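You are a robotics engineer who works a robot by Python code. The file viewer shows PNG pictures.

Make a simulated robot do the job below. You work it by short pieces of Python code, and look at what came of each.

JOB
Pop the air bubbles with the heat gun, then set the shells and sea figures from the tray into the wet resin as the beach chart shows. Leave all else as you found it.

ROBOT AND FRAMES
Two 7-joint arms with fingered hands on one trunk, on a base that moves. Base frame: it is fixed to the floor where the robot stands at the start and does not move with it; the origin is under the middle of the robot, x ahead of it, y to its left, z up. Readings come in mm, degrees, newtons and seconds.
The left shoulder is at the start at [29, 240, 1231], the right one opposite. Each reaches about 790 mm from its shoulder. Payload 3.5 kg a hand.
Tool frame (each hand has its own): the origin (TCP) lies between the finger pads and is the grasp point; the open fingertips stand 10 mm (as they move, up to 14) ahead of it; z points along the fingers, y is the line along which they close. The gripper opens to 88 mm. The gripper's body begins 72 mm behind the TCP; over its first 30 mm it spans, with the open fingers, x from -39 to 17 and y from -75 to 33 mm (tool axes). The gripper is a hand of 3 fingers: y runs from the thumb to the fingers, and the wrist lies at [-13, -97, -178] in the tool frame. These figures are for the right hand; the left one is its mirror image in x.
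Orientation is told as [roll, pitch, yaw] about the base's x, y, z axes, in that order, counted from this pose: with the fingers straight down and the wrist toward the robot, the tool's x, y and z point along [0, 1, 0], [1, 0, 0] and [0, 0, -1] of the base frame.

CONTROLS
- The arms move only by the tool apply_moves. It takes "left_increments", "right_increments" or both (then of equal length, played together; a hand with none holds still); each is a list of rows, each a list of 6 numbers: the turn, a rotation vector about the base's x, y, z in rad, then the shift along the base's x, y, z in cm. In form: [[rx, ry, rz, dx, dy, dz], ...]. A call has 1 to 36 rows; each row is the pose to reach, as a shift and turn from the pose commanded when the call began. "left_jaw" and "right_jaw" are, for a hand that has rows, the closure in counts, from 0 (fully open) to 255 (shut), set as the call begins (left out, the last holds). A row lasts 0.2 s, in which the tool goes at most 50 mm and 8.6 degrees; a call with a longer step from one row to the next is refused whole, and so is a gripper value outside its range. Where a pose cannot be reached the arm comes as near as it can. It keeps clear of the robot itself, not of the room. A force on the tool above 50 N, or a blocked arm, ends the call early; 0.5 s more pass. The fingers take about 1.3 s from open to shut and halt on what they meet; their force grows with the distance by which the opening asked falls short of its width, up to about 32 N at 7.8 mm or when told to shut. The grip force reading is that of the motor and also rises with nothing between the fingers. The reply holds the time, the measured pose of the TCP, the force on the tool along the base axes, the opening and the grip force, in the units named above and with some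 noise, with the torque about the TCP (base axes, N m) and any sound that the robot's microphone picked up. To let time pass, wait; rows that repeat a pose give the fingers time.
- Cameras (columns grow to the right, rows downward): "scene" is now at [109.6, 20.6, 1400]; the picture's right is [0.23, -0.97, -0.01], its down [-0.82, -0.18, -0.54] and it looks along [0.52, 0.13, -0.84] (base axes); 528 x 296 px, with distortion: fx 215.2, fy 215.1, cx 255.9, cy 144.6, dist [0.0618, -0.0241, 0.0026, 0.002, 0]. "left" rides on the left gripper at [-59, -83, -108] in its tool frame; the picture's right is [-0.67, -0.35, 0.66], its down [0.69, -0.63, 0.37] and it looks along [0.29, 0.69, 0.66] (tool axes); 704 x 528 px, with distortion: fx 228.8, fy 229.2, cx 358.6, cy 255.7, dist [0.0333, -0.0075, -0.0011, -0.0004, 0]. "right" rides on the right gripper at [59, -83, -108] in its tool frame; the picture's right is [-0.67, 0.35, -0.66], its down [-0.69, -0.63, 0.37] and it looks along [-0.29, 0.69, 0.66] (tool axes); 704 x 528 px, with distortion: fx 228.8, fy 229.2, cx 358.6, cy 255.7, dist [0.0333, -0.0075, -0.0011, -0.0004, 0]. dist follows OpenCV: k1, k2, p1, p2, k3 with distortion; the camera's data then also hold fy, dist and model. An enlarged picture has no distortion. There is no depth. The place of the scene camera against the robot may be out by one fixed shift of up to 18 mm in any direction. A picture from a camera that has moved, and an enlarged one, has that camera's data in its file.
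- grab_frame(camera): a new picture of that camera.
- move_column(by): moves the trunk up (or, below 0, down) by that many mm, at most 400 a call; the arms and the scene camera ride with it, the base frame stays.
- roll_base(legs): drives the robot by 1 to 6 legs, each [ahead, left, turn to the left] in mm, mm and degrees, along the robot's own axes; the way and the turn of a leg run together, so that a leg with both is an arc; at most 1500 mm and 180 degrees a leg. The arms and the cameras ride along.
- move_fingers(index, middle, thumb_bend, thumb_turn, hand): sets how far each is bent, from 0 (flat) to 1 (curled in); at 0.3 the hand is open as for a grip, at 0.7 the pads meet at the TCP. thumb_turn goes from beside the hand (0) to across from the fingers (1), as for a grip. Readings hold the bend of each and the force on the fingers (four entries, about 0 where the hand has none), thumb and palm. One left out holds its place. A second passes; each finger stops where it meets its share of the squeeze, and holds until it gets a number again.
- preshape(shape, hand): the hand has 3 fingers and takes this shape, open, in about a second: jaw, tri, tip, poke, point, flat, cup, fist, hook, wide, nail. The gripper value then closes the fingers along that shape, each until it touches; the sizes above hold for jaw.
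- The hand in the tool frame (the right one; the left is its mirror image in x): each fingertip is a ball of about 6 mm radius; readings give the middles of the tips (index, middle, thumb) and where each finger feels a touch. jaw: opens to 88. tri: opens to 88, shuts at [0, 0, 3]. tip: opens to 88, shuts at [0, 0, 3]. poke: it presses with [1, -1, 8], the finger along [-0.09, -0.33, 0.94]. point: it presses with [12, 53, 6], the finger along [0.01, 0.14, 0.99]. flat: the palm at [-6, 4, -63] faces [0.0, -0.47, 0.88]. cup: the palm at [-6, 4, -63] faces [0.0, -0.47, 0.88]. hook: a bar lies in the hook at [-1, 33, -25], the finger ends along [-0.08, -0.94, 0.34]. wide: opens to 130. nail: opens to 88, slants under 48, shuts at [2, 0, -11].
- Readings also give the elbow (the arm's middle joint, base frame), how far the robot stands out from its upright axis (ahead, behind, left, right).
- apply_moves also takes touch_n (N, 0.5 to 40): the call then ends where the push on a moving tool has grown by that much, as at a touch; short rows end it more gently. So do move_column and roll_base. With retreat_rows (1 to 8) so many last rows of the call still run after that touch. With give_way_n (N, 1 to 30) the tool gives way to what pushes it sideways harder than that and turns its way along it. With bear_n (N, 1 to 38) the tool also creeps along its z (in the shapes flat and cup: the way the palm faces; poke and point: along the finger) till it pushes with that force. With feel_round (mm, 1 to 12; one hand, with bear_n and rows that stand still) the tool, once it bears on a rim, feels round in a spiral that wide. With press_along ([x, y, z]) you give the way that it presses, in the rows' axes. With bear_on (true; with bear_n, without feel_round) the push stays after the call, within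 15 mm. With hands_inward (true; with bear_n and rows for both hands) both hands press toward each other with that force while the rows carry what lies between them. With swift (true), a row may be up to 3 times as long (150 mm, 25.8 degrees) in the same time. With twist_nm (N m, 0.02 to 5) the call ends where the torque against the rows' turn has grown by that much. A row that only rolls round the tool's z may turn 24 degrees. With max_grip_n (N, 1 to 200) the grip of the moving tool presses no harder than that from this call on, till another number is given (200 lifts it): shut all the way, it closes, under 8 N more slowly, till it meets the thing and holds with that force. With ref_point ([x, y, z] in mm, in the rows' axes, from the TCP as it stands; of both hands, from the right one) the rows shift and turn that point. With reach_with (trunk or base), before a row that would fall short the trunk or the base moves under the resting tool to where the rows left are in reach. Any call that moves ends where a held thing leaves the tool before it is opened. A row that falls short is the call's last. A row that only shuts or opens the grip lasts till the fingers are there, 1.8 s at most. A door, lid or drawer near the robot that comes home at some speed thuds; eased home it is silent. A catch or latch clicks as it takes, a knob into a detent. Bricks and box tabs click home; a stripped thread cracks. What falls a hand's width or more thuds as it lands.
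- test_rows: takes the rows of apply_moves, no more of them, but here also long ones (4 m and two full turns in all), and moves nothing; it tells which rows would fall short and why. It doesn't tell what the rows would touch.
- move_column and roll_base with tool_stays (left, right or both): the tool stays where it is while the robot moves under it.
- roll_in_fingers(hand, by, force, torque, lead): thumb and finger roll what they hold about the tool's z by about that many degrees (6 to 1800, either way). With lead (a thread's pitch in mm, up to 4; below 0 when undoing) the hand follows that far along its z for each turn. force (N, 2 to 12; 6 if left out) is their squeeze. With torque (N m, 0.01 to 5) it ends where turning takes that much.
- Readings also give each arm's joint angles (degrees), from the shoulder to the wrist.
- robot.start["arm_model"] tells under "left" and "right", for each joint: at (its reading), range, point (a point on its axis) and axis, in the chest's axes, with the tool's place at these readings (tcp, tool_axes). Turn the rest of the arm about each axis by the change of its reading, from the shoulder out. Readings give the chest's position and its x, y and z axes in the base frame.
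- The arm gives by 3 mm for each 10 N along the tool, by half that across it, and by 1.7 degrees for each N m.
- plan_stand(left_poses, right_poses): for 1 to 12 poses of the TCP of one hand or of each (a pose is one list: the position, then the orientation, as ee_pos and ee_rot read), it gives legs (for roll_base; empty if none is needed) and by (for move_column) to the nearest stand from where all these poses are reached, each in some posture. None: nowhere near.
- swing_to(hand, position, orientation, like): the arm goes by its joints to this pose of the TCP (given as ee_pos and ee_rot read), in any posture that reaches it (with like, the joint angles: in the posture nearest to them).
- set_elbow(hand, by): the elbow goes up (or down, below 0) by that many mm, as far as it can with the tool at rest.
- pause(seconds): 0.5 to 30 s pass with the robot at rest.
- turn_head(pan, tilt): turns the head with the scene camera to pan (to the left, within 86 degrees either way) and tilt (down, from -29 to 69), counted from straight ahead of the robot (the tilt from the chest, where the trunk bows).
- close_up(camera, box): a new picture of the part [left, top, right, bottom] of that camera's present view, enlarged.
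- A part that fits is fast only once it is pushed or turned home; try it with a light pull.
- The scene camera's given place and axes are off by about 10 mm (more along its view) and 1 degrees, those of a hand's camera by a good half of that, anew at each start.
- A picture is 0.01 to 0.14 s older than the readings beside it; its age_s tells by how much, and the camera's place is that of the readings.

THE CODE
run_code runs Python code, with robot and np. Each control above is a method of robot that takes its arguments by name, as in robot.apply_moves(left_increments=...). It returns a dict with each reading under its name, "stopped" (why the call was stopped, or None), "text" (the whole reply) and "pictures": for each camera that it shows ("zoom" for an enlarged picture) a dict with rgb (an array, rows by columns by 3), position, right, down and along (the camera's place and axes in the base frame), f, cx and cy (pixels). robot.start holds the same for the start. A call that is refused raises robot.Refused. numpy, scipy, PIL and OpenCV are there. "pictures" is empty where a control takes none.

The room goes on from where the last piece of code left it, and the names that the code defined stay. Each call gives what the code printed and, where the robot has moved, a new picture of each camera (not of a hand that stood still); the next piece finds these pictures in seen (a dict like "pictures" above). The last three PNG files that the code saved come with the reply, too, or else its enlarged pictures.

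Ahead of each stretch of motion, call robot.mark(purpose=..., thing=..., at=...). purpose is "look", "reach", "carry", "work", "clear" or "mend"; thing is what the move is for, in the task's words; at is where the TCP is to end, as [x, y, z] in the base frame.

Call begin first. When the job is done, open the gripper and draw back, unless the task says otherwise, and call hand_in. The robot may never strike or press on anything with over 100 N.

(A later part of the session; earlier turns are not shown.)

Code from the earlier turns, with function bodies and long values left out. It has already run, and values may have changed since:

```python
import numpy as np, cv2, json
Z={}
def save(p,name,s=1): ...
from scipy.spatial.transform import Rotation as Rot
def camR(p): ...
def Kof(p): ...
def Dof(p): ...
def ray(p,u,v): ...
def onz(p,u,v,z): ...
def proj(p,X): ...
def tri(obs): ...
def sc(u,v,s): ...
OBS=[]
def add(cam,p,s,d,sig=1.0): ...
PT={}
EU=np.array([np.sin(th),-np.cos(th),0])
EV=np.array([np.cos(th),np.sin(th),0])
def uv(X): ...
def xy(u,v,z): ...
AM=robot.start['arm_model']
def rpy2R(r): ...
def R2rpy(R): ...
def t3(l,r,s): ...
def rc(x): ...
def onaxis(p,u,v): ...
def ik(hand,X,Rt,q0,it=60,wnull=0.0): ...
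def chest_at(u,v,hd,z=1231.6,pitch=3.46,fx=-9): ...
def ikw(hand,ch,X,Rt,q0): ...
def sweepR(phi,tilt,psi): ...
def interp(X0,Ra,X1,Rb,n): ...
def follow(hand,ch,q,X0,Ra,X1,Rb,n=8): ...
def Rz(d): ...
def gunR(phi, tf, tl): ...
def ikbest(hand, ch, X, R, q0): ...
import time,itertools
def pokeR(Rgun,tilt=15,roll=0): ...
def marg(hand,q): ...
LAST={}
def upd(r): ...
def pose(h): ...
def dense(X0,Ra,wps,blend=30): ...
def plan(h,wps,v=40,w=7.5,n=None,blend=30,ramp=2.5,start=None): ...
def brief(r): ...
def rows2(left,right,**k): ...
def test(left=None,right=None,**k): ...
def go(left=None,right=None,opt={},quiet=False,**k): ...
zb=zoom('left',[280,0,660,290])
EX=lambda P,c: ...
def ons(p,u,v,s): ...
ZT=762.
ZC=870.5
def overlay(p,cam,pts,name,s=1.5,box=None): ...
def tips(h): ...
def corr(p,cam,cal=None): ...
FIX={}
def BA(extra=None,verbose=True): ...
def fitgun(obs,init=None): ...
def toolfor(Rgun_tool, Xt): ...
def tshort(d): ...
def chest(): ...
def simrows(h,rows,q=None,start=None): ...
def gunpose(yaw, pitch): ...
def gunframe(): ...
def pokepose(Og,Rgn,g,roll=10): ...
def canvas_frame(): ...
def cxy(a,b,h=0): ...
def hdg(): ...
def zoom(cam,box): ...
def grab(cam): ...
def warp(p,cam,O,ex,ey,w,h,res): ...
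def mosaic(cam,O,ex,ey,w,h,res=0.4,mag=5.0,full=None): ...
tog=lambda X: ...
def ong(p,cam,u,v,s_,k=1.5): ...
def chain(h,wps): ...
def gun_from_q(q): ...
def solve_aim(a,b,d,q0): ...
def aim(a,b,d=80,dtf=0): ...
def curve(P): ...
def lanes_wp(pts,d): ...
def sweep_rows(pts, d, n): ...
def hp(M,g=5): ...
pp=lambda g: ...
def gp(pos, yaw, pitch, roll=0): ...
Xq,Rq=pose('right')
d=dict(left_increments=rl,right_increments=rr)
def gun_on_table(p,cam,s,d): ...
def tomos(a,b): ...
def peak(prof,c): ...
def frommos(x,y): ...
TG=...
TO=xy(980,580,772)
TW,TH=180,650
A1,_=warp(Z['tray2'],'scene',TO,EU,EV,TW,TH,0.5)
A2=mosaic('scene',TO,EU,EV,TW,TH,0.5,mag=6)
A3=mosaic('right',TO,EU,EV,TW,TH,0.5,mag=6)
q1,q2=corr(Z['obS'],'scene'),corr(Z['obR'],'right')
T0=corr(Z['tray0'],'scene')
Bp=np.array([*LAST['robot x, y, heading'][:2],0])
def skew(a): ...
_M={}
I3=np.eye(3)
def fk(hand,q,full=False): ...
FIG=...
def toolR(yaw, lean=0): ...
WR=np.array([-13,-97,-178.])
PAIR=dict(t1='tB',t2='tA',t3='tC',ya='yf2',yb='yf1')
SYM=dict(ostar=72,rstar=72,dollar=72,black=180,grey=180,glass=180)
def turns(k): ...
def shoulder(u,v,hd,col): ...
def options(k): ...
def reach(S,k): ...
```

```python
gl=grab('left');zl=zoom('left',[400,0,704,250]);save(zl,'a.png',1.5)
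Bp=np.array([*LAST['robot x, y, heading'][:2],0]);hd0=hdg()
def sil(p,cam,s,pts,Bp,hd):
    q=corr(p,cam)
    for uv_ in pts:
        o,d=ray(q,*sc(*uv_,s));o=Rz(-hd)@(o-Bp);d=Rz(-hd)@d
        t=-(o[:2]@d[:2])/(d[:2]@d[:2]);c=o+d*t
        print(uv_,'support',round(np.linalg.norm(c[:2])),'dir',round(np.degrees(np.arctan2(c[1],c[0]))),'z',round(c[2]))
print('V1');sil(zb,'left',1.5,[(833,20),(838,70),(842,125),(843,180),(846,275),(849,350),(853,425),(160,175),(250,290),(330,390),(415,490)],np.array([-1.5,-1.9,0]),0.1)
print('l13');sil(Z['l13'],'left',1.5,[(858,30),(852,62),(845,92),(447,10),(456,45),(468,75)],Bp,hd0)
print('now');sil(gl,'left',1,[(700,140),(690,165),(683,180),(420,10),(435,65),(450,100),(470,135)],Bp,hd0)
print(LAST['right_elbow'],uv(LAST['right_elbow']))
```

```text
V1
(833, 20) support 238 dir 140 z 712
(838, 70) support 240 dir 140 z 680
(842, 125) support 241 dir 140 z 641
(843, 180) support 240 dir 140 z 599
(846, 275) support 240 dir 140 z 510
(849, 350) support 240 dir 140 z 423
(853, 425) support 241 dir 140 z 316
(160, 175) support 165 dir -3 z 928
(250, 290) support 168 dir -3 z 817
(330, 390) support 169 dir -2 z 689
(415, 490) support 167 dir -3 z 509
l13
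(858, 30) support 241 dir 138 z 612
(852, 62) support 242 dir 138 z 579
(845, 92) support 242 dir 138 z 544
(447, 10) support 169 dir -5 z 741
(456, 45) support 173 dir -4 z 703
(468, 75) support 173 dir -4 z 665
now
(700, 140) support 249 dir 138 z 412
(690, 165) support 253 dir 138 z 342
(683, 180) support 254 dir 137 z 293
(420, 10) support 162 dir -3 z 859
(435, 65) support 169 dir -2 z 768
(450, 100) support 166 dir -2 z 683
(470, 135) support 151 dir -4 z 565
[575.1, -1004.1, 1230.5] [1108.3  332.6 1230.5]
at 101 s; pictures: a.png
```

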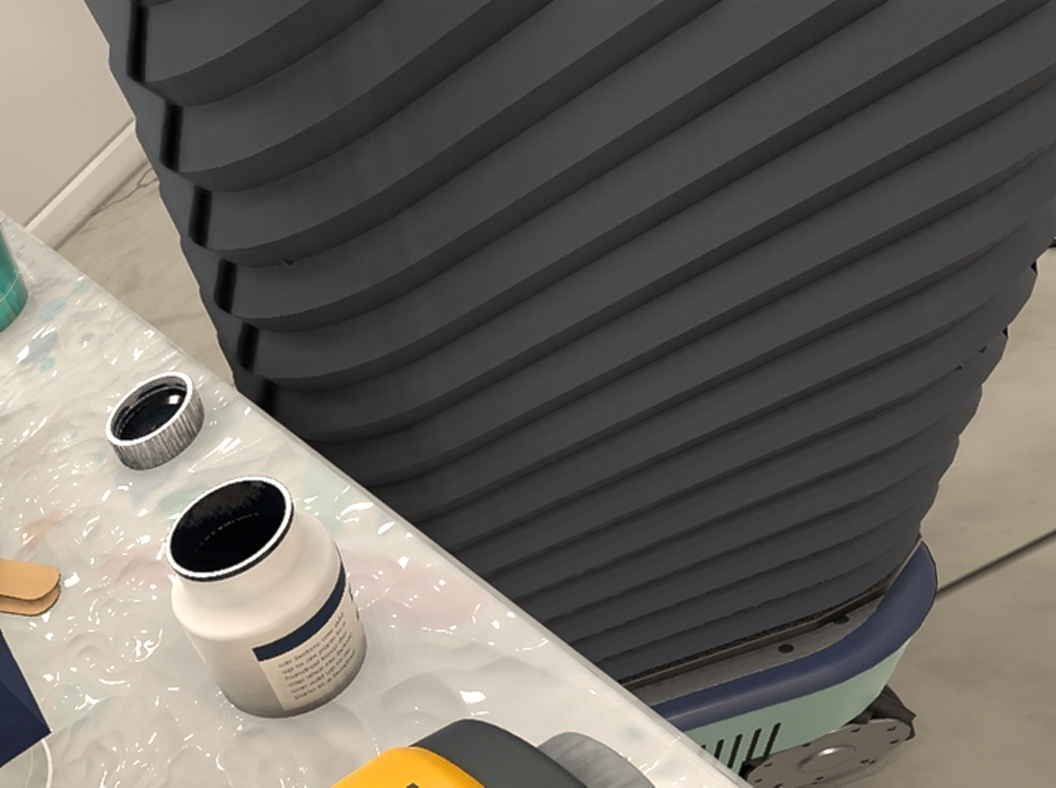

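```python
def segdist(p1,q1,p2,q2):
    d1=q1-p1;d2=q2-p2;r=p1-p2;a=d1@d1+1e-9;e=d2@d2+1e-9;f=d2@r;c=d1@r;b=d1@d2;den=a*e-b*b
    s=np.clip((b*f-c*e)/den,0,1) if den>1e-9 else 0;t=(b*s+f)/e
    if t<0:t=0;s=np.clip(-c/a,0,1)
    elif t>1:t=1;s=np.clip((b-c)/a,0,1)
    return np.linalg.norm(p1+d1*s-p2-d2*t)
OB=[('sprayhead',xy(815,728,968),xy(878,759,966),22),('spray',xy(853,748,770),xy(853,748,880),46),('sprayneck',xy(853,748,880),xy(853,748,950),22),
('torch',xy(850,1025,770),xy(850,1025,880),24),('torchhead',xy(834,965,889),xy(856,1045,890),20),
('cup',xy(858,592,770),xy(858,592,835),52),('cupT',xy(697,522,770),xy(697,522,835),52),('blue',xy(1180,1108,770),xy(1180,1108,835),52),('gold',xy(1300,1015,770),xy(1300,1015,835),52),
('towel',xy(1325,728,770),xy(1325,728,960),75),('box',xy(1200,545,790),xy(1380,545,790),72),('chart',xy(250,1150,1000),xy(750,1150,1000),50)]
def clearance(P,X,R):
    T=lambda g:X+R@np.array(g,float)
    caps=[('upper',P[1],P[3],52),('fore',P[3],P[5],50),('wrist',P[5],T([-13,-55,-122]),46),('palm',T([-10,-45,-105]),T([-3,0,-75]),36),('fing',T([0,30,-65]),T([0,25,-8]),14),('thumb',T([0,-42,-65]),T([0,-25,-8]),14),('cam',T([60,-88,-114]),T([66,-100,-128]),30)]
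    best=(1e9,)
    for n,a,b,r in caps:
        for m,c,d,r2 in OB:
            x=segdist(a,b,c,d)-r-r2
            if x<best[0]:best=(x,n,m)
        if n not in('fing','thumb'):
            for t in (0,.5,1):
                p=a+(b-a)*t;w=uv(p);floor=ZC if(245-r*.7<w[0]<703+r*.7 and 600-r*.7<w[1]<1060+r*.7) else (ZT+12 if w[1]>447-r else -1e3)
                x=p[2]-r-floor
                if x<best[0]:best=(x,n,'top')
    return best
def jm(q):
    lo,hi=np.array(AM['right']['range']).T;m=np.minimum(q-lo,hi-q);m[3]=min(hi[3]-q[3],q[3]-12);i=int(np.argmin(m));return m[i],i+1
def ikswivel(ch,X,R,q):
    return ikw('right',ch,X,R,q)
def transit(Xa,ya,Xb,yb,ln_a,ln_b,S,ztop=965):
    # from above a to above b round the shoulder, behind the spray bottle
    A,Bv=uv(Xa),uv(Xb);w=[]
    via=xy(850,880,ztop)
    la,lb=np.linalg.norm((via-Xa)[:2]),np.linalg.norm((via-Xb)[:2]);f=la/(la+lb)
    for t,Xw in((f*.12,np.r_[Xa[:2]+(via-Xa)[:2]*.1,max(Xa[2],min(Xa[2]+70,ztop-20))]),(f,via),(1-(1-f)*.12,np.r_[Xb[:2]+(via-Xb)[:2]*.1,max(Xb[2],min(Xb[2]+70,ztop-20))]),(1,Xb)):
        w.append((Xw,toolR(ya+(yb-ya)*t,ln_a+(ln_b-ln_a)*t)))
    return w
def runpath(ch,q,X,R,w,step=70):
    worst=(1e9,);mj=(1e9,);em=0
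    for Xn,Rn in w:
        n=int(max(np.linalg.norm(Xn-X)/step,np.degrees(Rot.from_matrix(Rn@R.T).magnitude())/20,1))
        for x,r in interp(X,R,Xn,Rn,n):
            q,e,P=ikw('right',ch,x,r,q);em=max(em,e);c=clearance(P,x,r);worst=min(worst,c);mj=min(mj,jm(q))
        X,R=Xn,Rn
    return q,round(em),(round(worst[0]),*worst[1:]),(round(mj[0]),mj[1]),P
def evalfig(ch,k,y,tn,ln,q):
    tg=TG[PAIR.get(k,k)];Xa=xy(FIG[k][0],FIG[k][1],772);Xb=cxy(tg[0],tg[1],10);up=np.array([0,0,50])
    x,R=fk('right',q);x=ch[1]@x+ch[0];R=ch[1]@R
    q,*_=runpath(ch,q,x,R,[(xy(950,880,965),toolR(y*.6,ln*.5)),(Xa+up*2,toolR(y,ln))])
    w=[(Xa,toolR(y,ln))]+transit(Xa+up,y,Xb+up,y+tn,ln,ln,None)+[(Xb,toolR(y+tn,ln))]
    return runpath(ch,q,Xa+up*2,toolR(y,ln),w)[:4]
def options(k):
    h=FIG[k][2]-90
    if k in('t1','t2','t3','ya','yb','pfish','boat','black','grey'): ys=[h+90,h-90]
    elif k=='glass': ys=[h,h+90,h-90,h+180]
    elif k in('ostar','rstar'): ys=[h+18+36*i for i in range(10)]
    else: ys=list(range(-90,121,30))
    return [(y+180)%360-180 for y in ys]
def cands(S,k,n=5):
    tg=TG[PAIR.get(k,k)];out=[]
    for y in options(k):
        for tn in turns(k)+[t+360 for t in turns(k) if t<-140]:
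            if not(-115<y<115 and -70<y+tn<150):continue
            for ln in (0,20,-20):
                w1=xy(FIG[k][0],FIG[k][1],772)+toolR(y,ln)@WR;w2=cxy(tg[0],tg[1],10)+toolR(y+tn,ln)@WR
                d1,d2=np.linalg.norm(w1-S),np.linalg.norm(w2-S);out.append((max(d1,d2,555)+abs(ln)*.5+max(0,290-min(d1,d2))*2+abs(y+20)*.05+abs(y+tn-35)*.05,round(y),round(tn),ln))
    return [o[1:] for o in sorted(out)[:n]]
qs=np.array([45,45,-45,105,55,-75,70.])
t0=time.time()
for st in [(680,228,40,-70)]:
    ch=chest_at(st[0],st[1],st[2]+13.1,1233+st[3]);S=shoulder(*st);print(st,uv(S))
    for k in FIG:
        if k in('t1','ya','t2'):continue
        for c in cands(S,k,3):
            o=evalfig(ch,k,*c,qs);print(k,c,o[1:],o[0].round())
print(time.time()-t0)
```

```text
(680, 228, 40, -70) [ 841.9  408.5 1162.1]
pink (-90, 215, 0) (41, (2, 'upper', 'sprayhead'), (8, 4)) [ 66.   9. -32.  48.  95. -87. -27.]
pink (-90, 215, -20) (274, (-7, 'fore', 'sprayhead'), (3, 1)) [-63. 144.  56. 118. 161.  -9. -59.]
pink (-90, 215, 20) (188, (20, 'fore', 'sprayhead'), (-7, 4)) [ 84.  -5.   3.   5.  63. -75. -62.]
ostar (-18, -45, 0) (66, (37, 'palm', 'top'), (3, 3)) [ 120.   35. -144.  106.  143.  -70.  169.]
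ostar (18, -45, 20) (119, (34, 'palm', 'top'), (3, 1)) [-63. 144.  53. 130. 106. -85. 161.]
ostar (-18, 27, 20) (0, (34, 'palm', 'top'), (3, 7)) [  96.   50. -114.  131.   97. -115.  169.]
yb (-101, 82, -20) (6, (-8, 'fore', 'sprayhead'), (3, 6)) [  32.   43.  -24.  102.   50. -110.  132.]
yb (-101, 82, 0) (0, (4, 'fore', 'sprayhead'), (3, 7)) [  75.   59.  -84.   92.   84. -102.  147.]
yb (-101, 82, 20) (85, (7, 'fore', 'sprayhead'), (-7, 4)) [  79.   11.    4.    5.    6. -112.   99.]
purple (-60, 190, 0) (17, (1, 'cam', 'sprayhead'), (3, 1)) [-63. 144.  27. 103.  -8.  42.  49.]
purple (-90, 190, -20) (0, (18, 'fore', 'sprayhead'), (11, 1)) [ 25.  73. -30. 100. 134. -77. -17.]
purple (-60, 190, -20) (0, (10, 'fore', 'sprayhead'), (12, 5)) [  35.   62.  -32.   88.  146. -111.  -24.]
glass (-90, 137, 0) (0, (9, 'upper', 'sprayhead'), (10, 7)) [  34.   45.  -36.  119.   60. -100.   80.]
glass (0, -43, 0) (149, (37, 'palm', 'top'), (3, 1)) [-63. 144.  55. 121. 100. -69. 169.]
glass (0, 137, 0) (100, (35, 'cam', 'sprayhead'), (3, 1)) [-63. 144.  44. 110. -19.  28.  71.]
t3 (105, -15, 20) (138, (22, 'cam', 'towel'), (3, 1)) [  93.   53. -110.  106.   48.  -40.   62.]
t3 (105, -15, 0) (55, (9, 'upper', 'sprayhead'), (-7, 4)) [ 50.  46. -46.  94.  86. -69.  17.]
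t3 (105, -15, -20) (73, (-14, 'fore', 'sprayhead'), (3, 5)) [  41.   21.   -8.   79.   95. -107.   13.]
black (5, 57, 0) (249, (27, 'cam', 'sprayhead'), (3, 1)) [-63. 144.  58. 119.  41. -28. 103.]
black (5, 57, -20) (246, (31, 'palm', 'top'), (3, 1)) [-63. 144.  51. 109. -28.   1. 169.]
black (5, 57, 20) (0, (-3, 'cam', 'sprayhead'), (24, 4)) [ 70.  14. -57.  61.  49. -83.  56.]
rstar (-16, 20, 0) (0, (21, 'cam', 'sprayhead'), (14, 7)) [  68.   19.  -62.   78.   72. -124.  142.]
rstar (-52, 92, 0) (199, (3, 'cam', 'spray'), (3, 1)) [-63. 144.  55. 123.  45. -34. 121.]
rstar (-16, 92, 0) (0, (22, 'cam', 'spray'), (14, 7)) [ 56.  30. -47.  87.  68. -77.  42.]
grey (-95, 67, 0) (91, (37, 'palm', 'top'), (3, 1)) [-63. 144.  50. 127.  88. -73. 169.]
grey (-95, 67, -20) (29, (-31, 'upper', 'cup'), (3, 6)) [  19.   25.  -26.  127.   59. -160.  169.]
grey (-95, 67, 20) (0, (34, 'palm', 'top'), (3, 7)) [ 104.   41. -122.  102.  123. -103.  169.]
dollar (0, 36, 0) (149, (22, 'thumb', 'sprayhead'), (3, 1)) [-63. 144.  54. 125.  58. -36. 113.]
dollar (-30, 36, 0) (172, (14, 'cam', 'sprayhead'), (3, 1)) [-63. 144.  58. 126.  74. -50. 134.]
dollar (30, 36, 0) (135, (37, 'palm', 'top'), (3, 1)) [-63. 144.  52. 128.  35. -30. 107.]
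pfish (100, -82, 0) (96, (28, 'cam', 'towel'), (3, 2)) [  97.   15. -124.   40.  108.  -54.   94.]
pfish (100, -82, -20) (117, (29, 'cam', 'towel'), (3, 2)) [ 77.  31. -79.  59.  65. -56. 105.]
pfish (100, -82, 20) (90, (23, 'palm', 'sprayhead'), (3, 2)) [ 85.   4. -80.  20.  71. -85.  84.]
boat (-102, 102, -20) (0, (-11, 'upper', 'cup'), (3, 6)) [ 55.  26. -31.  63.  40. -82. 101.]
boat (-102, 102, 0) (216, (11, 'thumb', 'sprayhead'), (3, 1)) [-63. 144.  50. 106.  62. -39. 132.]
boat (-102, 102, 20) (22, (18, 'thumb', 'sprayhead'), (-4, 4)) [ 84.   6. -68.   8.  63. -87.  86.]
white (30, -87, 0) (233, (2, 'thumb', 'sprayhead'), (3, 1)) [-63. 144.  20. 141. 161.  55.  31.]
white (60, -87, 0) (186, (17, 'thumb', 'sprayhead'), (3, 1)) [-63. 144.  25. 141. 161.  63.  -4.]
white (90, -87, 0) (62, (3, 'upper', 'sprayhead'), (3, 2)) [  40.   39.  -49.  127.   89. -161.  169.]
11.593836545944214
at 101 s; pictures: none, as the robot has not moved
```

```python
ch=chest();rr_=d['right_increments'];q=np.array([46,8,-40,122,28,-52,135.]);X,R=Xq,Rq
for rw in rr_:
    q,e,P=ikw('right',ch,X+np.array(rw[3:])*10,Rot.from_rotvec(rw[:3]).as_matrix()@R,q)
print(q,e,P[3],LAST['right_joint angles'],LAST['right_elbow'])
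def swivel(P,ch):
    S,E,W=P[1],P[3],P[5];n=(W-S)/np.linalg.norm(W-S);dn=np.array([0,0,-1.]);dn=dn-n*(dn@n);dn/=np.linalg.norm(dn);o=np.cross(dn,n);e=E-S
    return np.degrees(np.arctan2(e@o,e@dn))
for q in ([14.3,-3.8,-1.2,130.2,40.6,-130.1,48.5],[-2,12,10,141,58,-71,87],[32,12,-32,126,44,-47,112],[46,8,-40,122,28,-52,135],[-2,57,-10,141,26,-43,134],LAST['right_joint angles']):
    print(q,round(swivel(fk('right',q,True)[2]@ch[1].T,ch)))
```

```text
[ 62.6  74.4 -64.  131.9  71.6 -80.3  92.4] 0.12750505503508663 [  576.2 -1003.   1231.3] [61.4, 74.3, -62.2, 131.9, 72.6, -81.4, 91.6] [575.1, -1004.1, 1230.5]
[14.3, -3.8, -1.2, 130.2, 40.6, -130.1, 48.5] -3
[-2, 12, 10, 141, 58, -71, 87] 14
[32, 12, -32, 126, 44, -47, 112] 26
[46, 8, -40, 122, 28, -52, 135] 34
[-2, 57, -10, 141, 26, -43, 134] 63
[61.4, 74.3, -62.2, 131.9, 72.6, -81.4, 91.6] 92
at 101 s; pictures: none, as the robot has not moved
```

```python
LO,HI=np.array(AM['right']['range']).T
def rv(M):
    w=np.array([M[2,1]-M[1,2],M[0,2]-M[2,0],M[1,0]-M[0,1]])/2;s=np.linalg.norm(w);c=(np.trace(M)-1)/2
    return w*np.arctan2(s,c)/s if s>1e-9 else w
def iksw(ch,X,R,sw,q0,it=30):
    Xc,Rc=ch[1].T@(X-ch[0]),ch[1].T@R;q=np.array(q0,float);dn0=ch[1].T@[0,0,-1.]
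    for _ in range(it):
        x,Rr,P,A=fk('right',q,True);n=P[5]-P[1];n/=np.linalg.norm(n);dn=dn0-n*(dn0@n);dn/=np.linalg.norm(dn);o=np.cross(dn,n);ee=P[3]-P[1]
        ang=np.arctan2(ee@o,ee@dn);rad=max(np.hypot(ee@o,ee@dn),60);t=-np.sin(ang)*dn+np.cos(ang)*o
        e=np.r_[Xc-x,200*rv(Rc@Rr.T),.5*rad*(np.radians(sw)-ang)]
        if np.linalg.norm(e)<1:break
        JE=np.cross(A,P[3]-P);JE[3:]=0;JW=np.cross(A,P[5]-P);JW[4:]=0
        J=np.r_[np.cross(A,x-P).T,200*A.T,[.5*(JE-.5*JW)@t]]
        dq=np.degrees(np.linalg.solve(J.T@J+200*np.eye(7),J.T@e));dq*=min(1,25/np.abs(dq).max());q=np.clip(q+dq,LO+1,HI-1)
    return q,np.linalg.norm(e[:6]),P@ch[1].T+ch[0]
def static(ch,X,R,sws=(20,45)):
    best=None
    S=ch[0]+ch[1]@_M['right'][1][1];dist=np.linalg.norm(X+R@WR-S)
    if dist>582 or dist<245:return (-abs(dist-582 if dist>500 else 245-dist),0,'reach')
    for sw in sws:
        q,e,P=iksw(ch,X,R,sw,[35,15,-15,95,50,-100,50]);c=clearance(P,X,R);m=jm(q)
        sc_=min(c[0]-0 if c[1:]!=('palm','top') else 60,m[0]*3,(abs(q[5])-15)*3,60)-e
        if best is None or sc_>best[0]:best=(sc_,sw,c[1:] if c[0]<m[0]*3 else 'j%d'%m[1])
    return best
def options(k):
    h=FIG[k][2]-90
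    if k in('ya','yb','pfish','boat'): ys=[h+90,h-90]
    elif k in('glass','t1','t2','t3','black','grey'): ys=[h,h+90,h-90,h+180]
    elif k in('ostar','rstar'): ys=[h+18+36*i for i in range(10)]
    else: ys=list(range(-90,121,30))
    return [(y+180)%360-180 for y in ys]
PAIR=dict(t1='tB',t2='tA',t3='tC',ya='yf2',yb='yf1')
def bestfig(ch,k,slide,lns=(0,25,-25)):
    tg=TG[PAIR.get(k,k)];out=[];Xa=xy(FIG[k][0],FIG[k][1]-slide,772);Xb=cxy(tg[0],tg[1],10)
    for ln in lns:
        for y in options(k):
            if not -115<y<115: continue
            a=None
            for tn in turns(k)+[t+360 for t in turns(k) if t<-140]:
                if not -75<y+tn<150:continue
                a=a or static(ch,Xa,toolR(y,ln))
                if a[0]<-40 and out:continue
                b=static(ch,Xb,toolR(y+tn,ln));out.append((round(min(a[0],b[0])-abs(ln)*.1),round(y),round(y+tn),ln,'pick' if a[0]<b[0] else 'place',min(a,b,key=lambda z:z[0])[1:]))
                if out[-1][0]>=45:return out[-1]
    return max(out,key=lambda z:z[0])
NEAR=['white','boat','dollar','pfish','rstar','grey']
t0=time.time()
for st in [(560,238,20,-40),(620,238,20,-40),(600,232,32,-40),(660,232,32,-40)]:
    ch=chest_at(st[0],st[1],st[2]+13.1,1233+st[3]);print(st,uv(shoulder(*st)).round())
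    for k in FIG:
        b=bestfig(ch,k,0 if k in NEAR else 250)
        print('   ',k,b if b[0]<45 else b[:4])
print(time.time()-t0)
```

```text
(560, 238, 20, -40) [ 774.  352. 1192.]
    t1 (9, 2, -26, 25, 'pick', (45, ('cam', 'spray')))
    ya (23, -90, 0, -25, 'pick', (45, ('fore', 'sprayhead')))
    t2 (15, -10, -59, -25, 'place', (20, 'j7'))
    pink (-4, -90, 125, 0, 'pick', (45, ('fore', 'sprayhead')))
    ostar (45, 18, 117, 0)
    yb (18, -101, -19, 0, 'pick', (45, ('fore', 'sprayhead')))
    purple (31, -90, 100, 25, 'place', (45, ('wrist', 'sprayhead')))
    glass (60, 0, 137, 0)
    t3 (27, 15, 0, 25, 'pick', (45, ('thumb', 'box')))
    black (59, 5, 62, 0)
    rstar (60, 20, 40, 0)
    grey (60, -5, 62, 0)
    dollar (60, 0, 36, 0)
    pfish (-34, 100, 18, 25, 'place', (0, 'reach'))
    boat (60, -102, 0, 0)
    white (34, 60, -27, -25, 'place', (20, ('fore', 'cupT')))
(620, 238, 20, -40) [ 834.  352. 1192.]
    t1 (60, 2, -26, 0)
    ya (24, -90, 0, -25, 'place', (20, ('fore', 'cup')))
    t2 (57, 80, 31, 25)
    pink (-5, -90, 125, 25, 'pick', (45, ('fore', 'sprayhead')))
    ostar (60, -18, 81, 0)
    yb (18, -101, -19, 0, 'pick', (20, ('fore', 'sprayhead')))
    purple (31, -90, 100, 25, 'place', (45, ('wrist', 'sprayhead')))
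    glass (60, 0, 137, 0)
    t3 (28, 15, 0, 25, 'pick', (45, ('thumb', 'box')))
    black (54, 5, 62, 0)
    rstar (59, 20, 40, 0)
    grey (60, -5, 62, 0)
    dollar (59, 0, 36, 0)
    pfish (-33, 100, 18, 0, 'place', (0, 'reach'))
    boat (57, -102, 0, -25)
    white (42, 90, 3, -25, 'pick', (45, ('palm', 'top')))
(600, 232, 32, -40) [ 785.  388. 1192.]
    t1 (34, 2, -26, 0, 'place', (45, 'j6'))
    ya (25, -90, 0, -25, 'place', (45, ('fore', 'sprayhead')))
    t2 (57, 80, 31, 25)
    pink (-4, -90, 125, 0, 'pick', (45, ('fore', 'sprayhead')))
    ostar (40, -18, 81, 0, 'place', (45, 'j4'))
    yb (18, -101, -19, 0, 'pick', (45, ('fore', 'sprayhead')))
    purple (31, -90, 100, 25, 'place', (45, ('wrist', 'sprayhead')))
    glass (39, 0, 137, 0, 'place', (20, ('upper', 'cupT')))
    t3 (26, 15, 0, 25, 'place', (20, 'j6'))
    black (60, 5, 62, 0)
    rstar (59, 20, 40, 0)
    grey (45, -5, 62, 0)
    dollar (60, 0, 36, 0)
    pfish (-14, 100, 18, 0, 'pick', (0, 'reach'))
    boat (60, -102, 0, 0)
    white (26, 60, -27, -25, 'place', (20, ('fore', 'cupT')))
(660, 232, 32, -40) [ 845.  388. 1192.]
    t1 (50, 2, -26, 0)
    ya (28, -90, 0, 0, 'place', (45, ('fore', 'sprayhead')))
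    t2 (60, 80, 31, 0)
    pink (3, -90, 125, 25, 'pick', (45, ('fore', 'sprayhead')))
    ostar (51, -18, 81, 0)
    yb (17, -101, -19, 0, 'pick', (20, ('fore', 'sprayhead')))
    purple (31, -90, 100, 25, 'place', (45, ('fore', 'sprayhead')))
    glass (60, 0, 137, 0)
    t3 (28, 15, 0, 25, 'pick', (20, ('thumb', 'box')))
    black (59, 5, 62, 0)
    rstar (60, 20, 40, 0)
    grey (46, -5, 62, 0)
    dollar (60, 0, 36, 0)
    pfish (-22, 100, 18, 0, 'place', (0, 'reach'))
    boat (57, -102, 0, -25)
    white (30, 90, 3, -25, 'pick', (45, ('palm', 'top')))
11.797580480575562
at 101 s; pictures: none, as the robot has not moved
```

```python
def drive_to(u,v,hd_tab):
    x,y,h=LAST['robot x, y, heading'];T=xy(u,v,0);dth=hd_tab+13.1-h
    D=Rz(-h-dth/2)@(T-[x,y,0]);t=np.radians(dth)/2
    if abs(t)>1e-3:D=D*t/np.sin(t)
    return [[float(D[0]),float(D[1]),float(dth)]]
def where(): x,y,h=LAST['robot x, y, heading'];return uv([x,y,0])[:2].round(),round(h-13.1,1)
legs=drive_to(620,226,20);print(where(),legs)
robot.mark(purpose='reach',thing='grey pebble',at=[float(x) for x in xy(1090,800,772)])
r=upd(robot.roll_base(legs=legs));print(r['stopped'],where())
r=upd(robot.move_column(by=-55));print(r['stopped'],r['chest position'],r['chest axes'])
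r=upd(robot.set_elbow(hand='right',by=-200))
r=upd(robot.preshape(shape='tip',hand='right'))
r=upd(robot.turn_head(pan=-25,tilt=50));brief(r)
print(r['right_fingertips'],r['right_bend'],uv(r['right_elbow']),uv(r['right_ee_pos']),uv(r['left_ee_pos']))
```

```text
(array([587., 234.]), -13.5) [[-10.486809188497018, -33.01621075740264, 33.5]]
None (array([618., 225.]), 20.2)
None [365.6, -547.6, 1175.9] [[0.832, 0.5439, -0.1096], [-0.5472, 0.837, -0.0008], [0.0913, 0.0606, 0.994]]
t 107.5 stopped=None
 l [304.2, 33.3, 859.3] [-4.3, 0.1, -32.6] F[0.2, -0.4, 0.0] T[-0.01, 0.02, 0.03] w99.4 g0.0 q[-21, 67, 21, 90, 139, -99, -53]
 r [829.2, -481.1, 965.1] [-0.3, 0.5, 43.6] F[0.3, -0.1, -0.5] T[-0.02, 0.04, -0.01] w78.2 g0.1 q[29, 36, -12, 134, 81, -132, 81]
[[-0.6, 48.9, 2.2], [-8.1, -3.7, -40.4], [0.5, -50.2, 1.6]] [0.31, 0.93, 0.34, 0.97] [924.3 549.1 960.3] [656.5 698.6 965.1] [ 36.5 303.8 859.3]
at 108 s; pictures: scene, right, left
```

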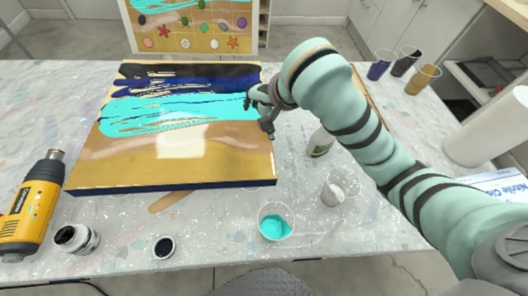

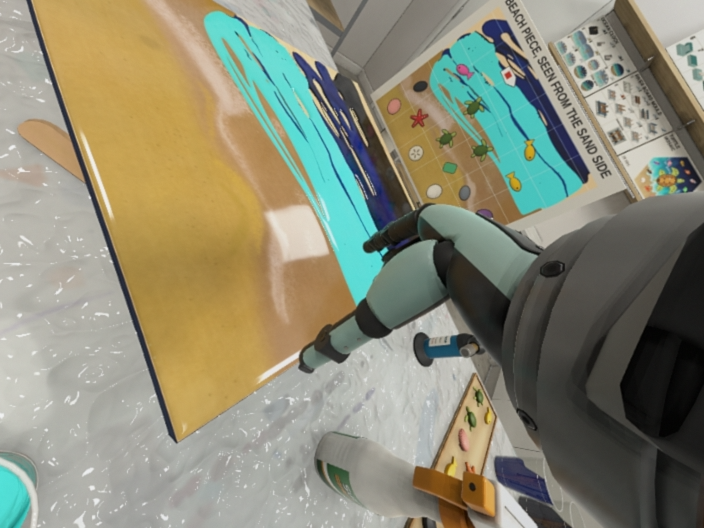

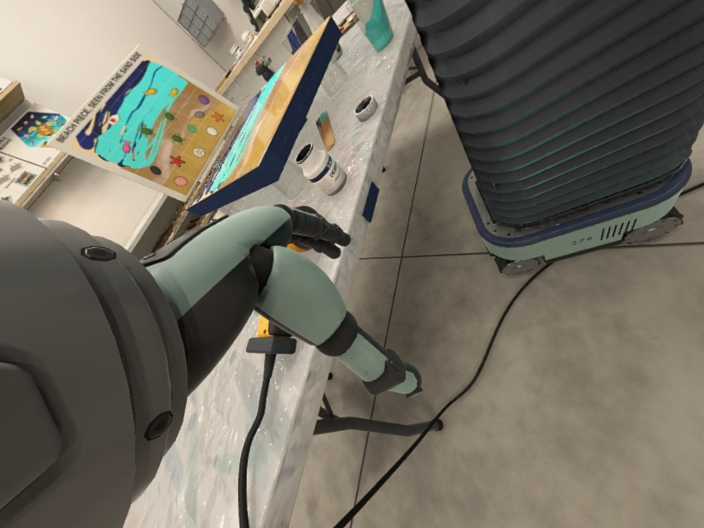

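```python
def marks(p,cam,pts,s=1.5):
    q=corr(p,cam);return {k:((proj(q,X)[0]+.5)*s-.5).round().tolist() for k,X in pts.items()}
tp=tips('right');TP15=tp
Z['r15a']=zoom('right',[280,215,420,390]);Z['r15b']=zoom('right',[130,0,440,460]);Z['s15']=zoom('scene',[55,50,295,205])
overlay(Z['r15a'],'right',[tp[0],tp[2]],'a.png');overlay(Z['r15b'],'right',[PT['FR'],PT['FRb'],PT['BL'],PT['BR']],'b.png');overlay(Z['s15'],'scene',[PT[k] for k in('FL','FR','BL','BR')]+[tp[0],tp[2]],'c.png',2.5)
print(marks(Z['r15a'],'right',dict(i=tp[0],t=tp[2])),marks(Z['r15b'],'right',{k:PT[k] for k in('FR','BL','BR')}),marks(Z['s15'],'scene',{k:PT[k] for k in('FL','FR','BL','BR')},2.5))
```

```text
{'i': [612.0, 146.0], 't': [349.0, 638.0]} {'FR': [328.0, 759.0], 'BL': [637.0, 136.0], 'BR': [788.0, 456.0]} {'FL': [142.0, 658.0], 'FR': [1150.0, 614.0], 'BL': [414.0, 48.0], 'BR': [1064.0, 53.0]}
at 110 s; pictures: a.png, b.png, c.png
```

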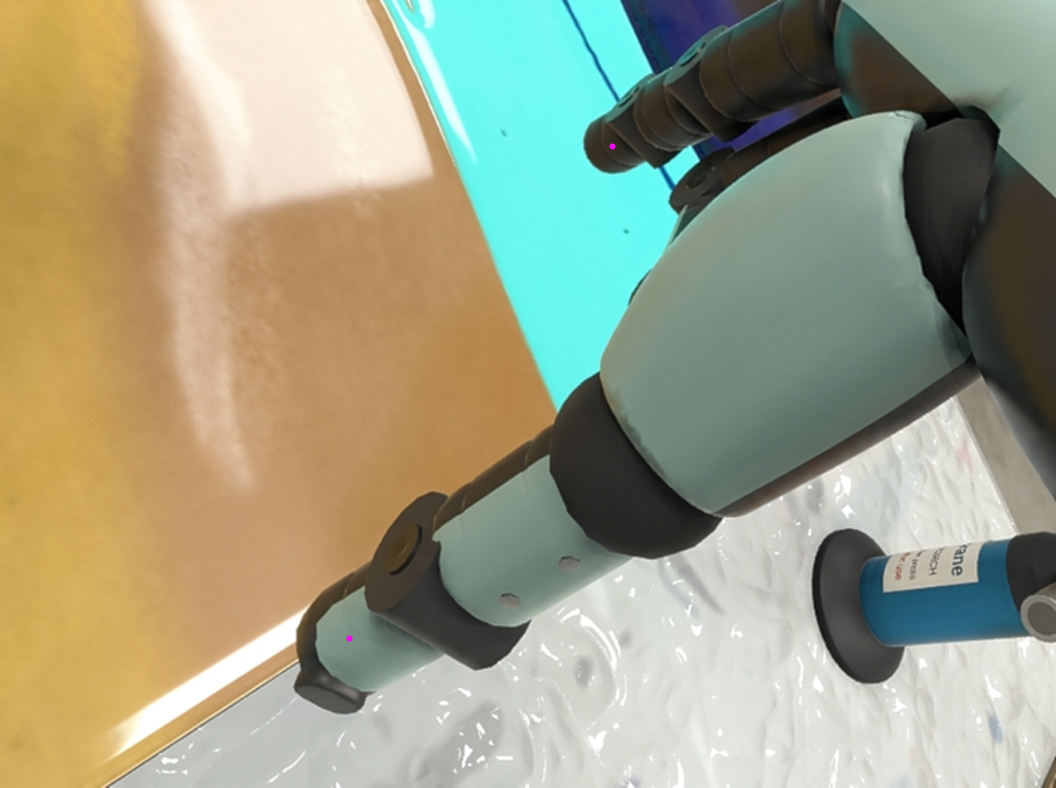

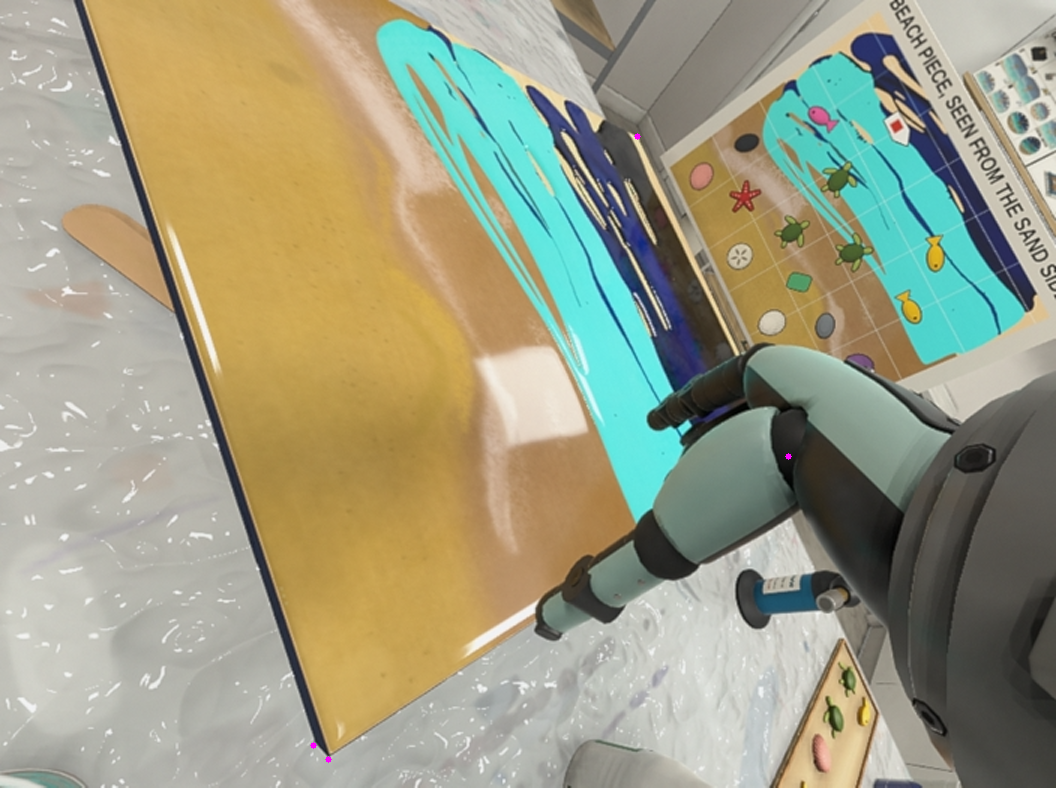

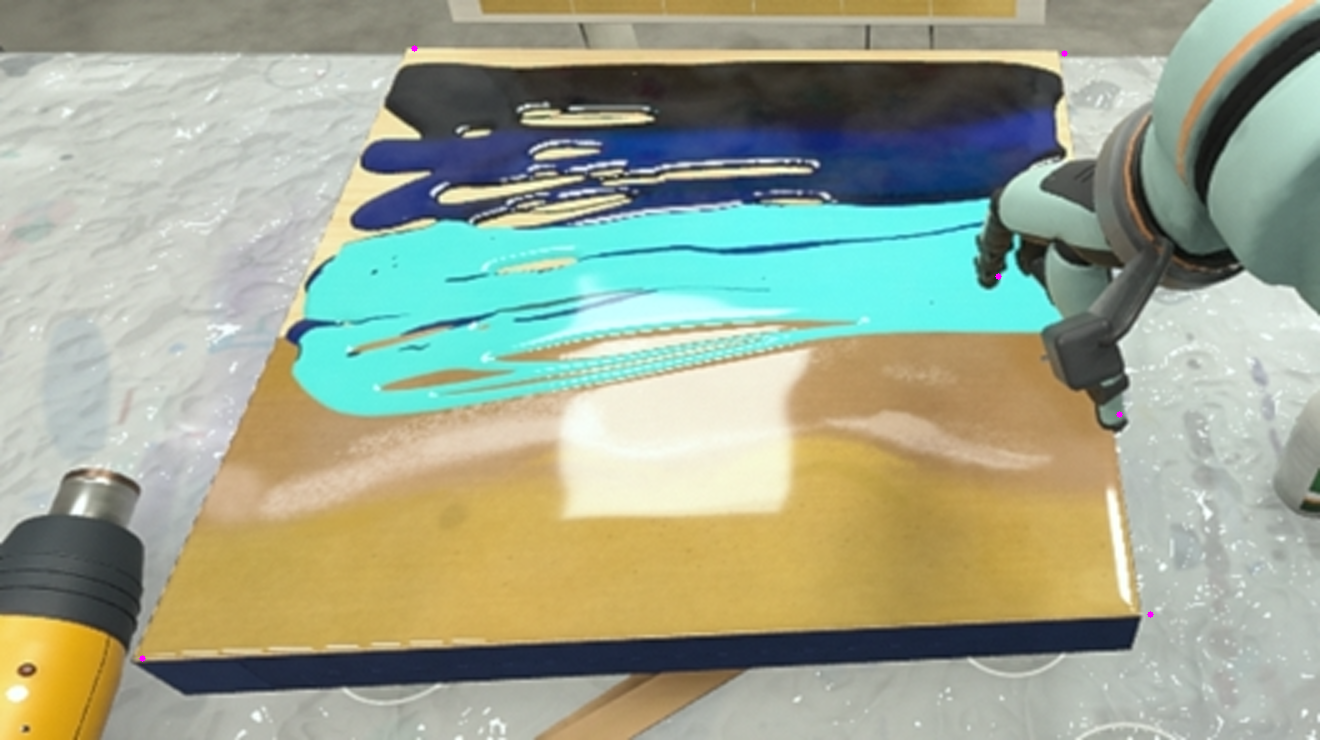

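```python
FIX.update(r15i=TP15[0],r15t=TP15[2])
add('right',Z['r15b'],1.5,dict(FR=(329,755),BL=(638,137),cpink=(701,175),cstar=(744,196),cdollar=(739,256),cwhite=(772,322)),.8)
add('right',Z['r15a'],1.5,dict(r15i=(612,144),r15t=(346,639)),2.5);add('right',Z['r15a'],1.5,dict(d1=(503,132),d2=(626,231)),1.2)
add('scene',Z['s15'],2.5,dict(FL=(133,660),FR=(1140,615),BL=(408,48),BR=(1058,53),FRb=(1131,647),FLb=(185,695),d1=(932,302)),.7)
add('scene',Z['s15'],2.5,dict(r15i=(989,276),r15t=(1111,415)),1.2)
add('scene',Z['s2b'],2.5,dict(d1=(847,296),d2=(897,246)),.8)
OBS[:]=[o for o in OBS if not(o[1] is Z['s2'] and o[4]=='screw0')]
EX=lambda P,c:[(P['FL'][2]-P[k][2])/.7 for k in('BL','BR','FR','d1','d2')]+[(P['FL'][0]-P['FLb'][0])/1,(P['FL'][1]-P['FLb'][1])/1]
BA(extra=EX)
for k in ['FL','FR','BL','BR','d1','d2','orange','trFL','trFR','trBR','sdollar','rstar']: print(k,PT[k],uv(PT[k]))
CO,CX,CY=canvas_frame();print(CO,[np.round([(PT[k]-CO)@CX,(PT[k]-CO)@CY],1) for k in('d1','d2')],frommos(929,653-340),frommos(1025,229))
```

```text
rms 0.59 [('left', 'lt3c', 2.7), ('scene', 'cstar', 1.7), ('right', 'orange', 1.6), ('scene', 'lt3c', 1.6), ('scene', 'trFL', 1.5), ('left', 'orange', 1.3)]
scene [0.75, -0.02, -0.98] [-1.8 -3.1 19.3  5.1 -0.  -6.9] -0.0009
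left [0.13, 0.21, 0.31] [-3.2  2.  -5.9  0.  -0.   0. ] -0.0011
right [0.13, 0.28, -0.14] [  4.8   3.8 -13.6   0.    0.    0. ] 0.0004
view nuisance max [0.5 0.9 0.2 0.3 0.7 0.3 1.1 0.4 0.5 1.1 0.4 0.3 1.9]
FL [ 640.  -102.9  870.1] [245.2 600.  870.1]
FR [ 747.2 -546.5  870. ] [701.7 603.9 870. ]
BL [1084.3    3.9  870. ] [ 241.9 1057.   870. ]
BR [1190.  -440.1  869.8] [ 698.4 1059.2  869.8]
d1 [ 927.2 -402.5  870.2] [602.2 811.9 870.2]
d2 [ 970.7 -434.1  870. ] [642.8 847.  870. ]
orange [710.8 198.2 762. ] [-31.9 737.2 762. ]
trFL [ 823.8 -838.5  769.7] [1003.4  612.3  769.7]
trFR [ 856.2 -959.4  766.7] [1128.5  616.5  766.7]
trBR [1425.4 -825.1  762.9] [1126.7 1201.3  762.9]
sdollar [ 953.  -851.6  774.4] [1045.4  735.2  774.4]
rstar [1014.9 -829.9  771.3] [1038.3  800.4  771.3]
[ 639.7 -102.5  870. ] [array([358.8, 209.5]), array([399.7, 244.4])] (361.8, 205.59999999999997) (400.20000000000005, 239.2)
at 110 s; pictures: none, as the robot has not moved
```

```python
EX=lambda P,c:[(P['FL'][2]-P[k][2])/.7 for k in('BL','BR','FR')]+[(P['FL'][0]-P['FLb'][0])/1,(P['FL'][1]-P['FLb'][1])/1]
add('scene',Z['cvS'],2.5,dict(ddot=(338,368)),1);add('scene',Z['s15'],2.5,dict(ddot=(374,271)),.7);add('scene',Z['s2b'],2.5,dict(ddot=(353,341)),.7);add('right',Z['r2'],1.5,dict(),1)
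add('right',Z['cvR'],1.5,dict(ddot=(440,236)),1);add('scene',Z['e1'],2.5,dict(ddot=(586,46)),1);PT.pop('ddot',None)
BA(extra=EX);CO,CX,CY=canvas_frame()
for k in('d1','d2','ddot'): print(k,np.round([(PT[k]-CO)@CX,(PT[k]-CO)@CY,PT[k][2]-CO[2]],1))
print(CO,frommos(1025,229),frommos(125,234))
z=zoom('left',[180,130,300,220]);save(z,'a.png',1.5)
z=zoom('right',[150,390,250,465]);save(z,'b.png',1.5)
```

```text
rms 0.58 [('left', 'lt3c', 2.7), ('scene', 'cstar', 1.7), ('right', 'orange', 1.6), ('scene', 'lt3c', 1.5), ('scene', 'trFL', 1.5), ('left', 'orange', 1.3)]
scene [0.75, -0.02, -0.98] [-1.8 -3.2 19.2  5.1  0.  -6.9] -0.0008
left [0.13, 0.21, 0.31] [-3.1  2.  -5.9  0.  -0.   0. ] -0.0011
right [0.13, 0.28, -0.14] [  4.8   3.8 -13.6   0.    0.    0. ] 0.0004
view nuisance max [0.5 0.9 0.2 0.3 0.7 0.3 1.1 0.4 0.5 1.1 0.4 0.3 2. ]
d1 [359.4 206.1   3.6]
d2 [399.5 251.6  -6.2]
ddot [ 39.5 237.7   3. ]
[ 639.8 -102.5  870. ] (400.20000000000005, 239.2) (40.2, 237.2)
at 113 s; pictures: a.png, b.png
```

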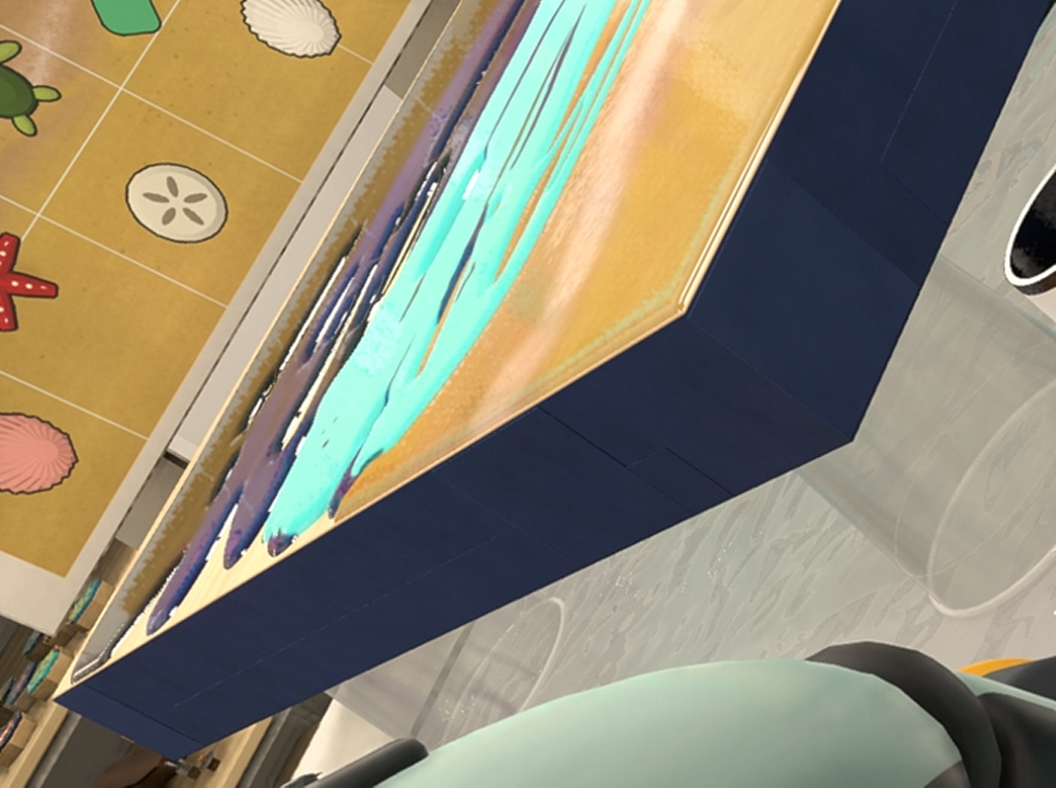

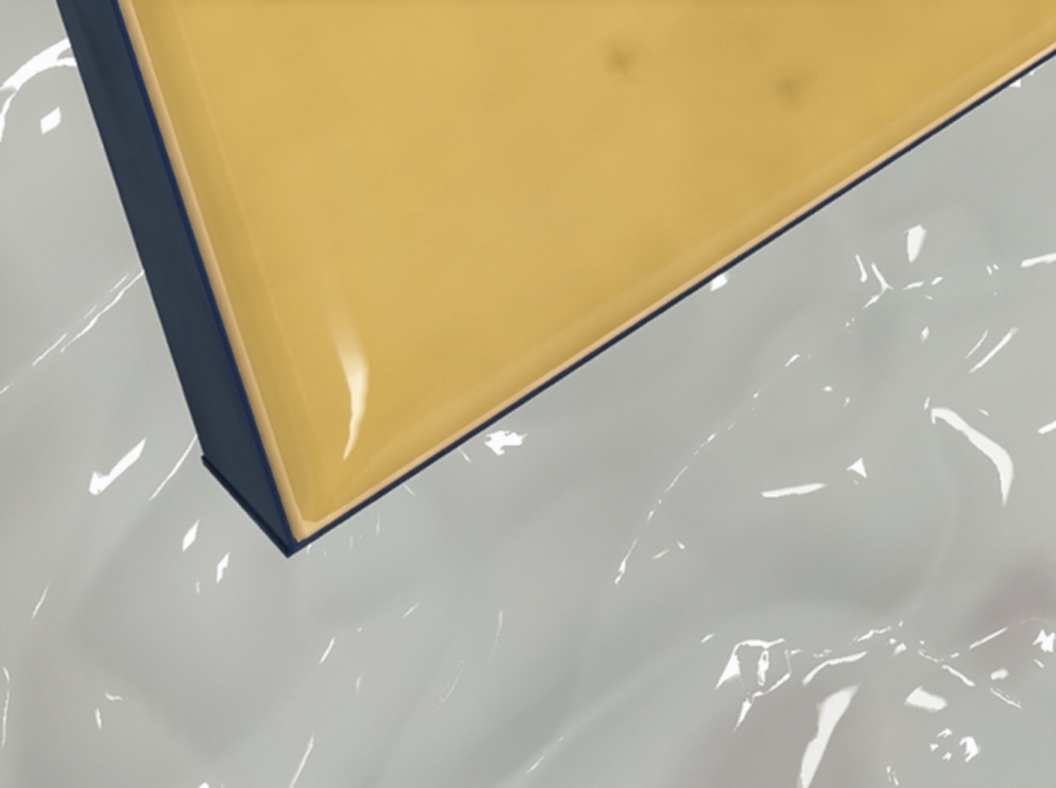

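```python
ZC=CO[2];ZF=766.
def simpath(rows,start,q,ch,detail=False):
    X,R=start;worst=(1e9,);mj=(1e9,);em=0;dqm=0;j6=1e9
    for rw in rows:
        x=X+np.array(rw[3:])*10;r=Rot.from_rotvec(rw[:3]).as_matrix()@R
        qn,e,P=ikw('right',ch,x,r,q);dqm=max(dqm,np.abs(qn-q).max());q=qn;em=max(em,e);c=clearance(P,x,r)
        if c[1:] not in(('palm','top'),): worst=min(worst,c)
        mj=min(mj,jm(q));j6=min(j6,abs(q[5]))
    return dict(q=q,err=round(em,1),cl=(round(worst[0]),*worst[1:]),jm=(round(mj[0]),mj[1]),dq=round(dqm),sw=round(swivel(P,ch)),j6=round(j6),n=len(rows))
def cost(s): return s['err']*3+max(0,40-s['cl'][0])*1.5+max(0,10-s['jm'][0])*2+max(0,abs(s['sw']-35)-10)*.5+max(0,s['dq']-16)+s['n']*.6+max(0,25-s['j6'])
def routew(A,Bp,via,pitch,lag=0):
    (Xa,ya,la),(Xb,yb,lb)=A,Bp;V=xy(*via)
    a1=Xa+[0,0,max(20,min(70,V[2]-Xa[2])*.9)]+np.r_[(V-Xa)[:2]*.06,0];b1=Xb+[0,0,max(12,min(60,V[2]-Xb[2])*.8)]+np.r_[(V-Xb)[:2]*.08,0]
    pts=[Xa,a1]
    for p,s in((a1,1),(b1,-1)):
        m=p+(V-p)*.5;m[2]=p[2]+(V[2]-p[2])*.82
        pts+=[m,V] if s>0 else [m,b1,Xb]
    S=np.r_[0,np.cumsum(np.linalg.norm(np.diff(pts,axis=0),axis=1))];t=np.clip((S-S[1]*.6)/(S[-2]+.4*(S[-1]-S[-2])-S[1]*.6),0,1);t=t**(2.**lag);w=[]
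    for i in range(1,len(pts)):
        bump=[0,0,.7,1,.7,0,0][i]*pitch
        w.append((pts[i],toolR(ya+(yb-ya)*t[i],la+(lb-la)*t[i])@Rot.from_euler('x',-bump,degrees=True).as_matrix()))
    return w
VIAS=[(850,770,1035),(850,830,1020),(850,885,965),(865,615,945)]
def route(A,Bp,start=None,q=None,ch=None,vias=None,v=46,pitches=(0,22),lags=(0,),show=False):
    start=start or pose('right');q=np.array(LAST['right_joint angles']) if q is None else q;ch=ch or chest();best=None
    for via in vias or VIAS:
        for pt in pitches:
          for lag in lags:
            w=routew(A,Bp,via,pt,lag);rows=plan('right',w,v=v,w=8.2,blend=50,start=start);s=simpath(rows,start,q,ch);c=cost(s)
            if show:print(via,pt,lag,round(c),{k:x for k,x in s.items() if k!='q'})
            if best is None or c<best[0]:best=(c,rows,s,via,pt,lag)
    return best
def cur():
    X,R=pose('right');y=uv(R[:,1]);yaw=np.degrees(np.arctan2(-y[0],y[1]));M=toolR(yaw).T@R
    return X,yaw,-np.degrees(np.arctan2(M[0,2],M[2,2]))
print(cur(),uv(toolR(0)@Rot.from_euler('x',-20,degrees=True).as_matrix()@WR))
Xt=xy(1036,848,ZF+45)
b=route(cur(),(Xt,5,0),show=True);print(b[2:])
```

```text
(array([ 829.2, -481.1,  965.1]), np.float64(30.50000000000001), np.float64(0.30001142330692215)) [  13.  -152.   134.1]
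(850, 770, 1035) 0 0 31 {'err': np.float64(0.3), 'cl': (30, 'thumb', 'sprayhead'), 'jm': (10, 4), 'dq': 11, 'sw': 13, 'j6': 87, 'n': 15}
(850, 770, 1035) 22 0 50 {'err': np.float64(0.3), 'cl': (22, 'thumb', 'sprayhead'), 'jm': (5, 4), 'dq': 15, 'sw': 19, 'j6': 84, 'n': 15}
(850, 830, 1020) 0 0 22 {'err': np.float64(0.3), 'cl': (33, 'cam', 'sprayhead'), 'jm': (10, 4), 'dq': 9, 'sw': 21, 'j6': 84, 'n': 14}
(850, 830, 1020) 22 0 27 {'err': np.float64(0.3), 'cl': (28, 'thumb', 'sprayhead'), 'jm': (10, 4), 'dq': 15, 'sw': 26, 'j6': 81, 'n': 14}
(850, 885, 965) 0 0 31 {'err': np.float64(0.0), 'cl': (25, 'cam', 'sprayhead'), 'jm': (11, 4), 'dq': 8, 'sw': 32, 'j6': 78, 'n': 14}
(850, 885, 965) 22 0 46 {'err': np.float64(0.1), 'cl': (15, 'cam', 'sprayhead'), 'jm': (11, 4), 'dq': 14, 'sw': 37, 'j6': 76, 'n': 14}
(865, 615, 945) 0 0 423 {'err': np.float64(74.6), 'cl': (18, 'fing', 'sprayhead'), 'jm': (3, 1), 'dq': 77, 'sw': 171, 'j6': 5, 'n': 14}
(865, 615, 945) 22 0 405 {'err': np.float64(74.5), 'cl': (25, 'fing', 'sprayhead'), 'jm': (3, 1), 'dq': 71, 'sw': 171, 'j6': 6, 'n': 14}
({'q': array([ 15.5,  33.6,  39. ,  76.7,  57.9, -83.7,   2.1]), 'err': np.float64(0.3), 'cl': (33, 'cam', 'sprayhead'), 'jm': (10, 4), 'dq': 9, 'sw': 21, 'j6': 84, 'n': 14}, (850, 830, 1020), 0, 0)
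at 113 s; pictures: none, as the robot has not moved
```

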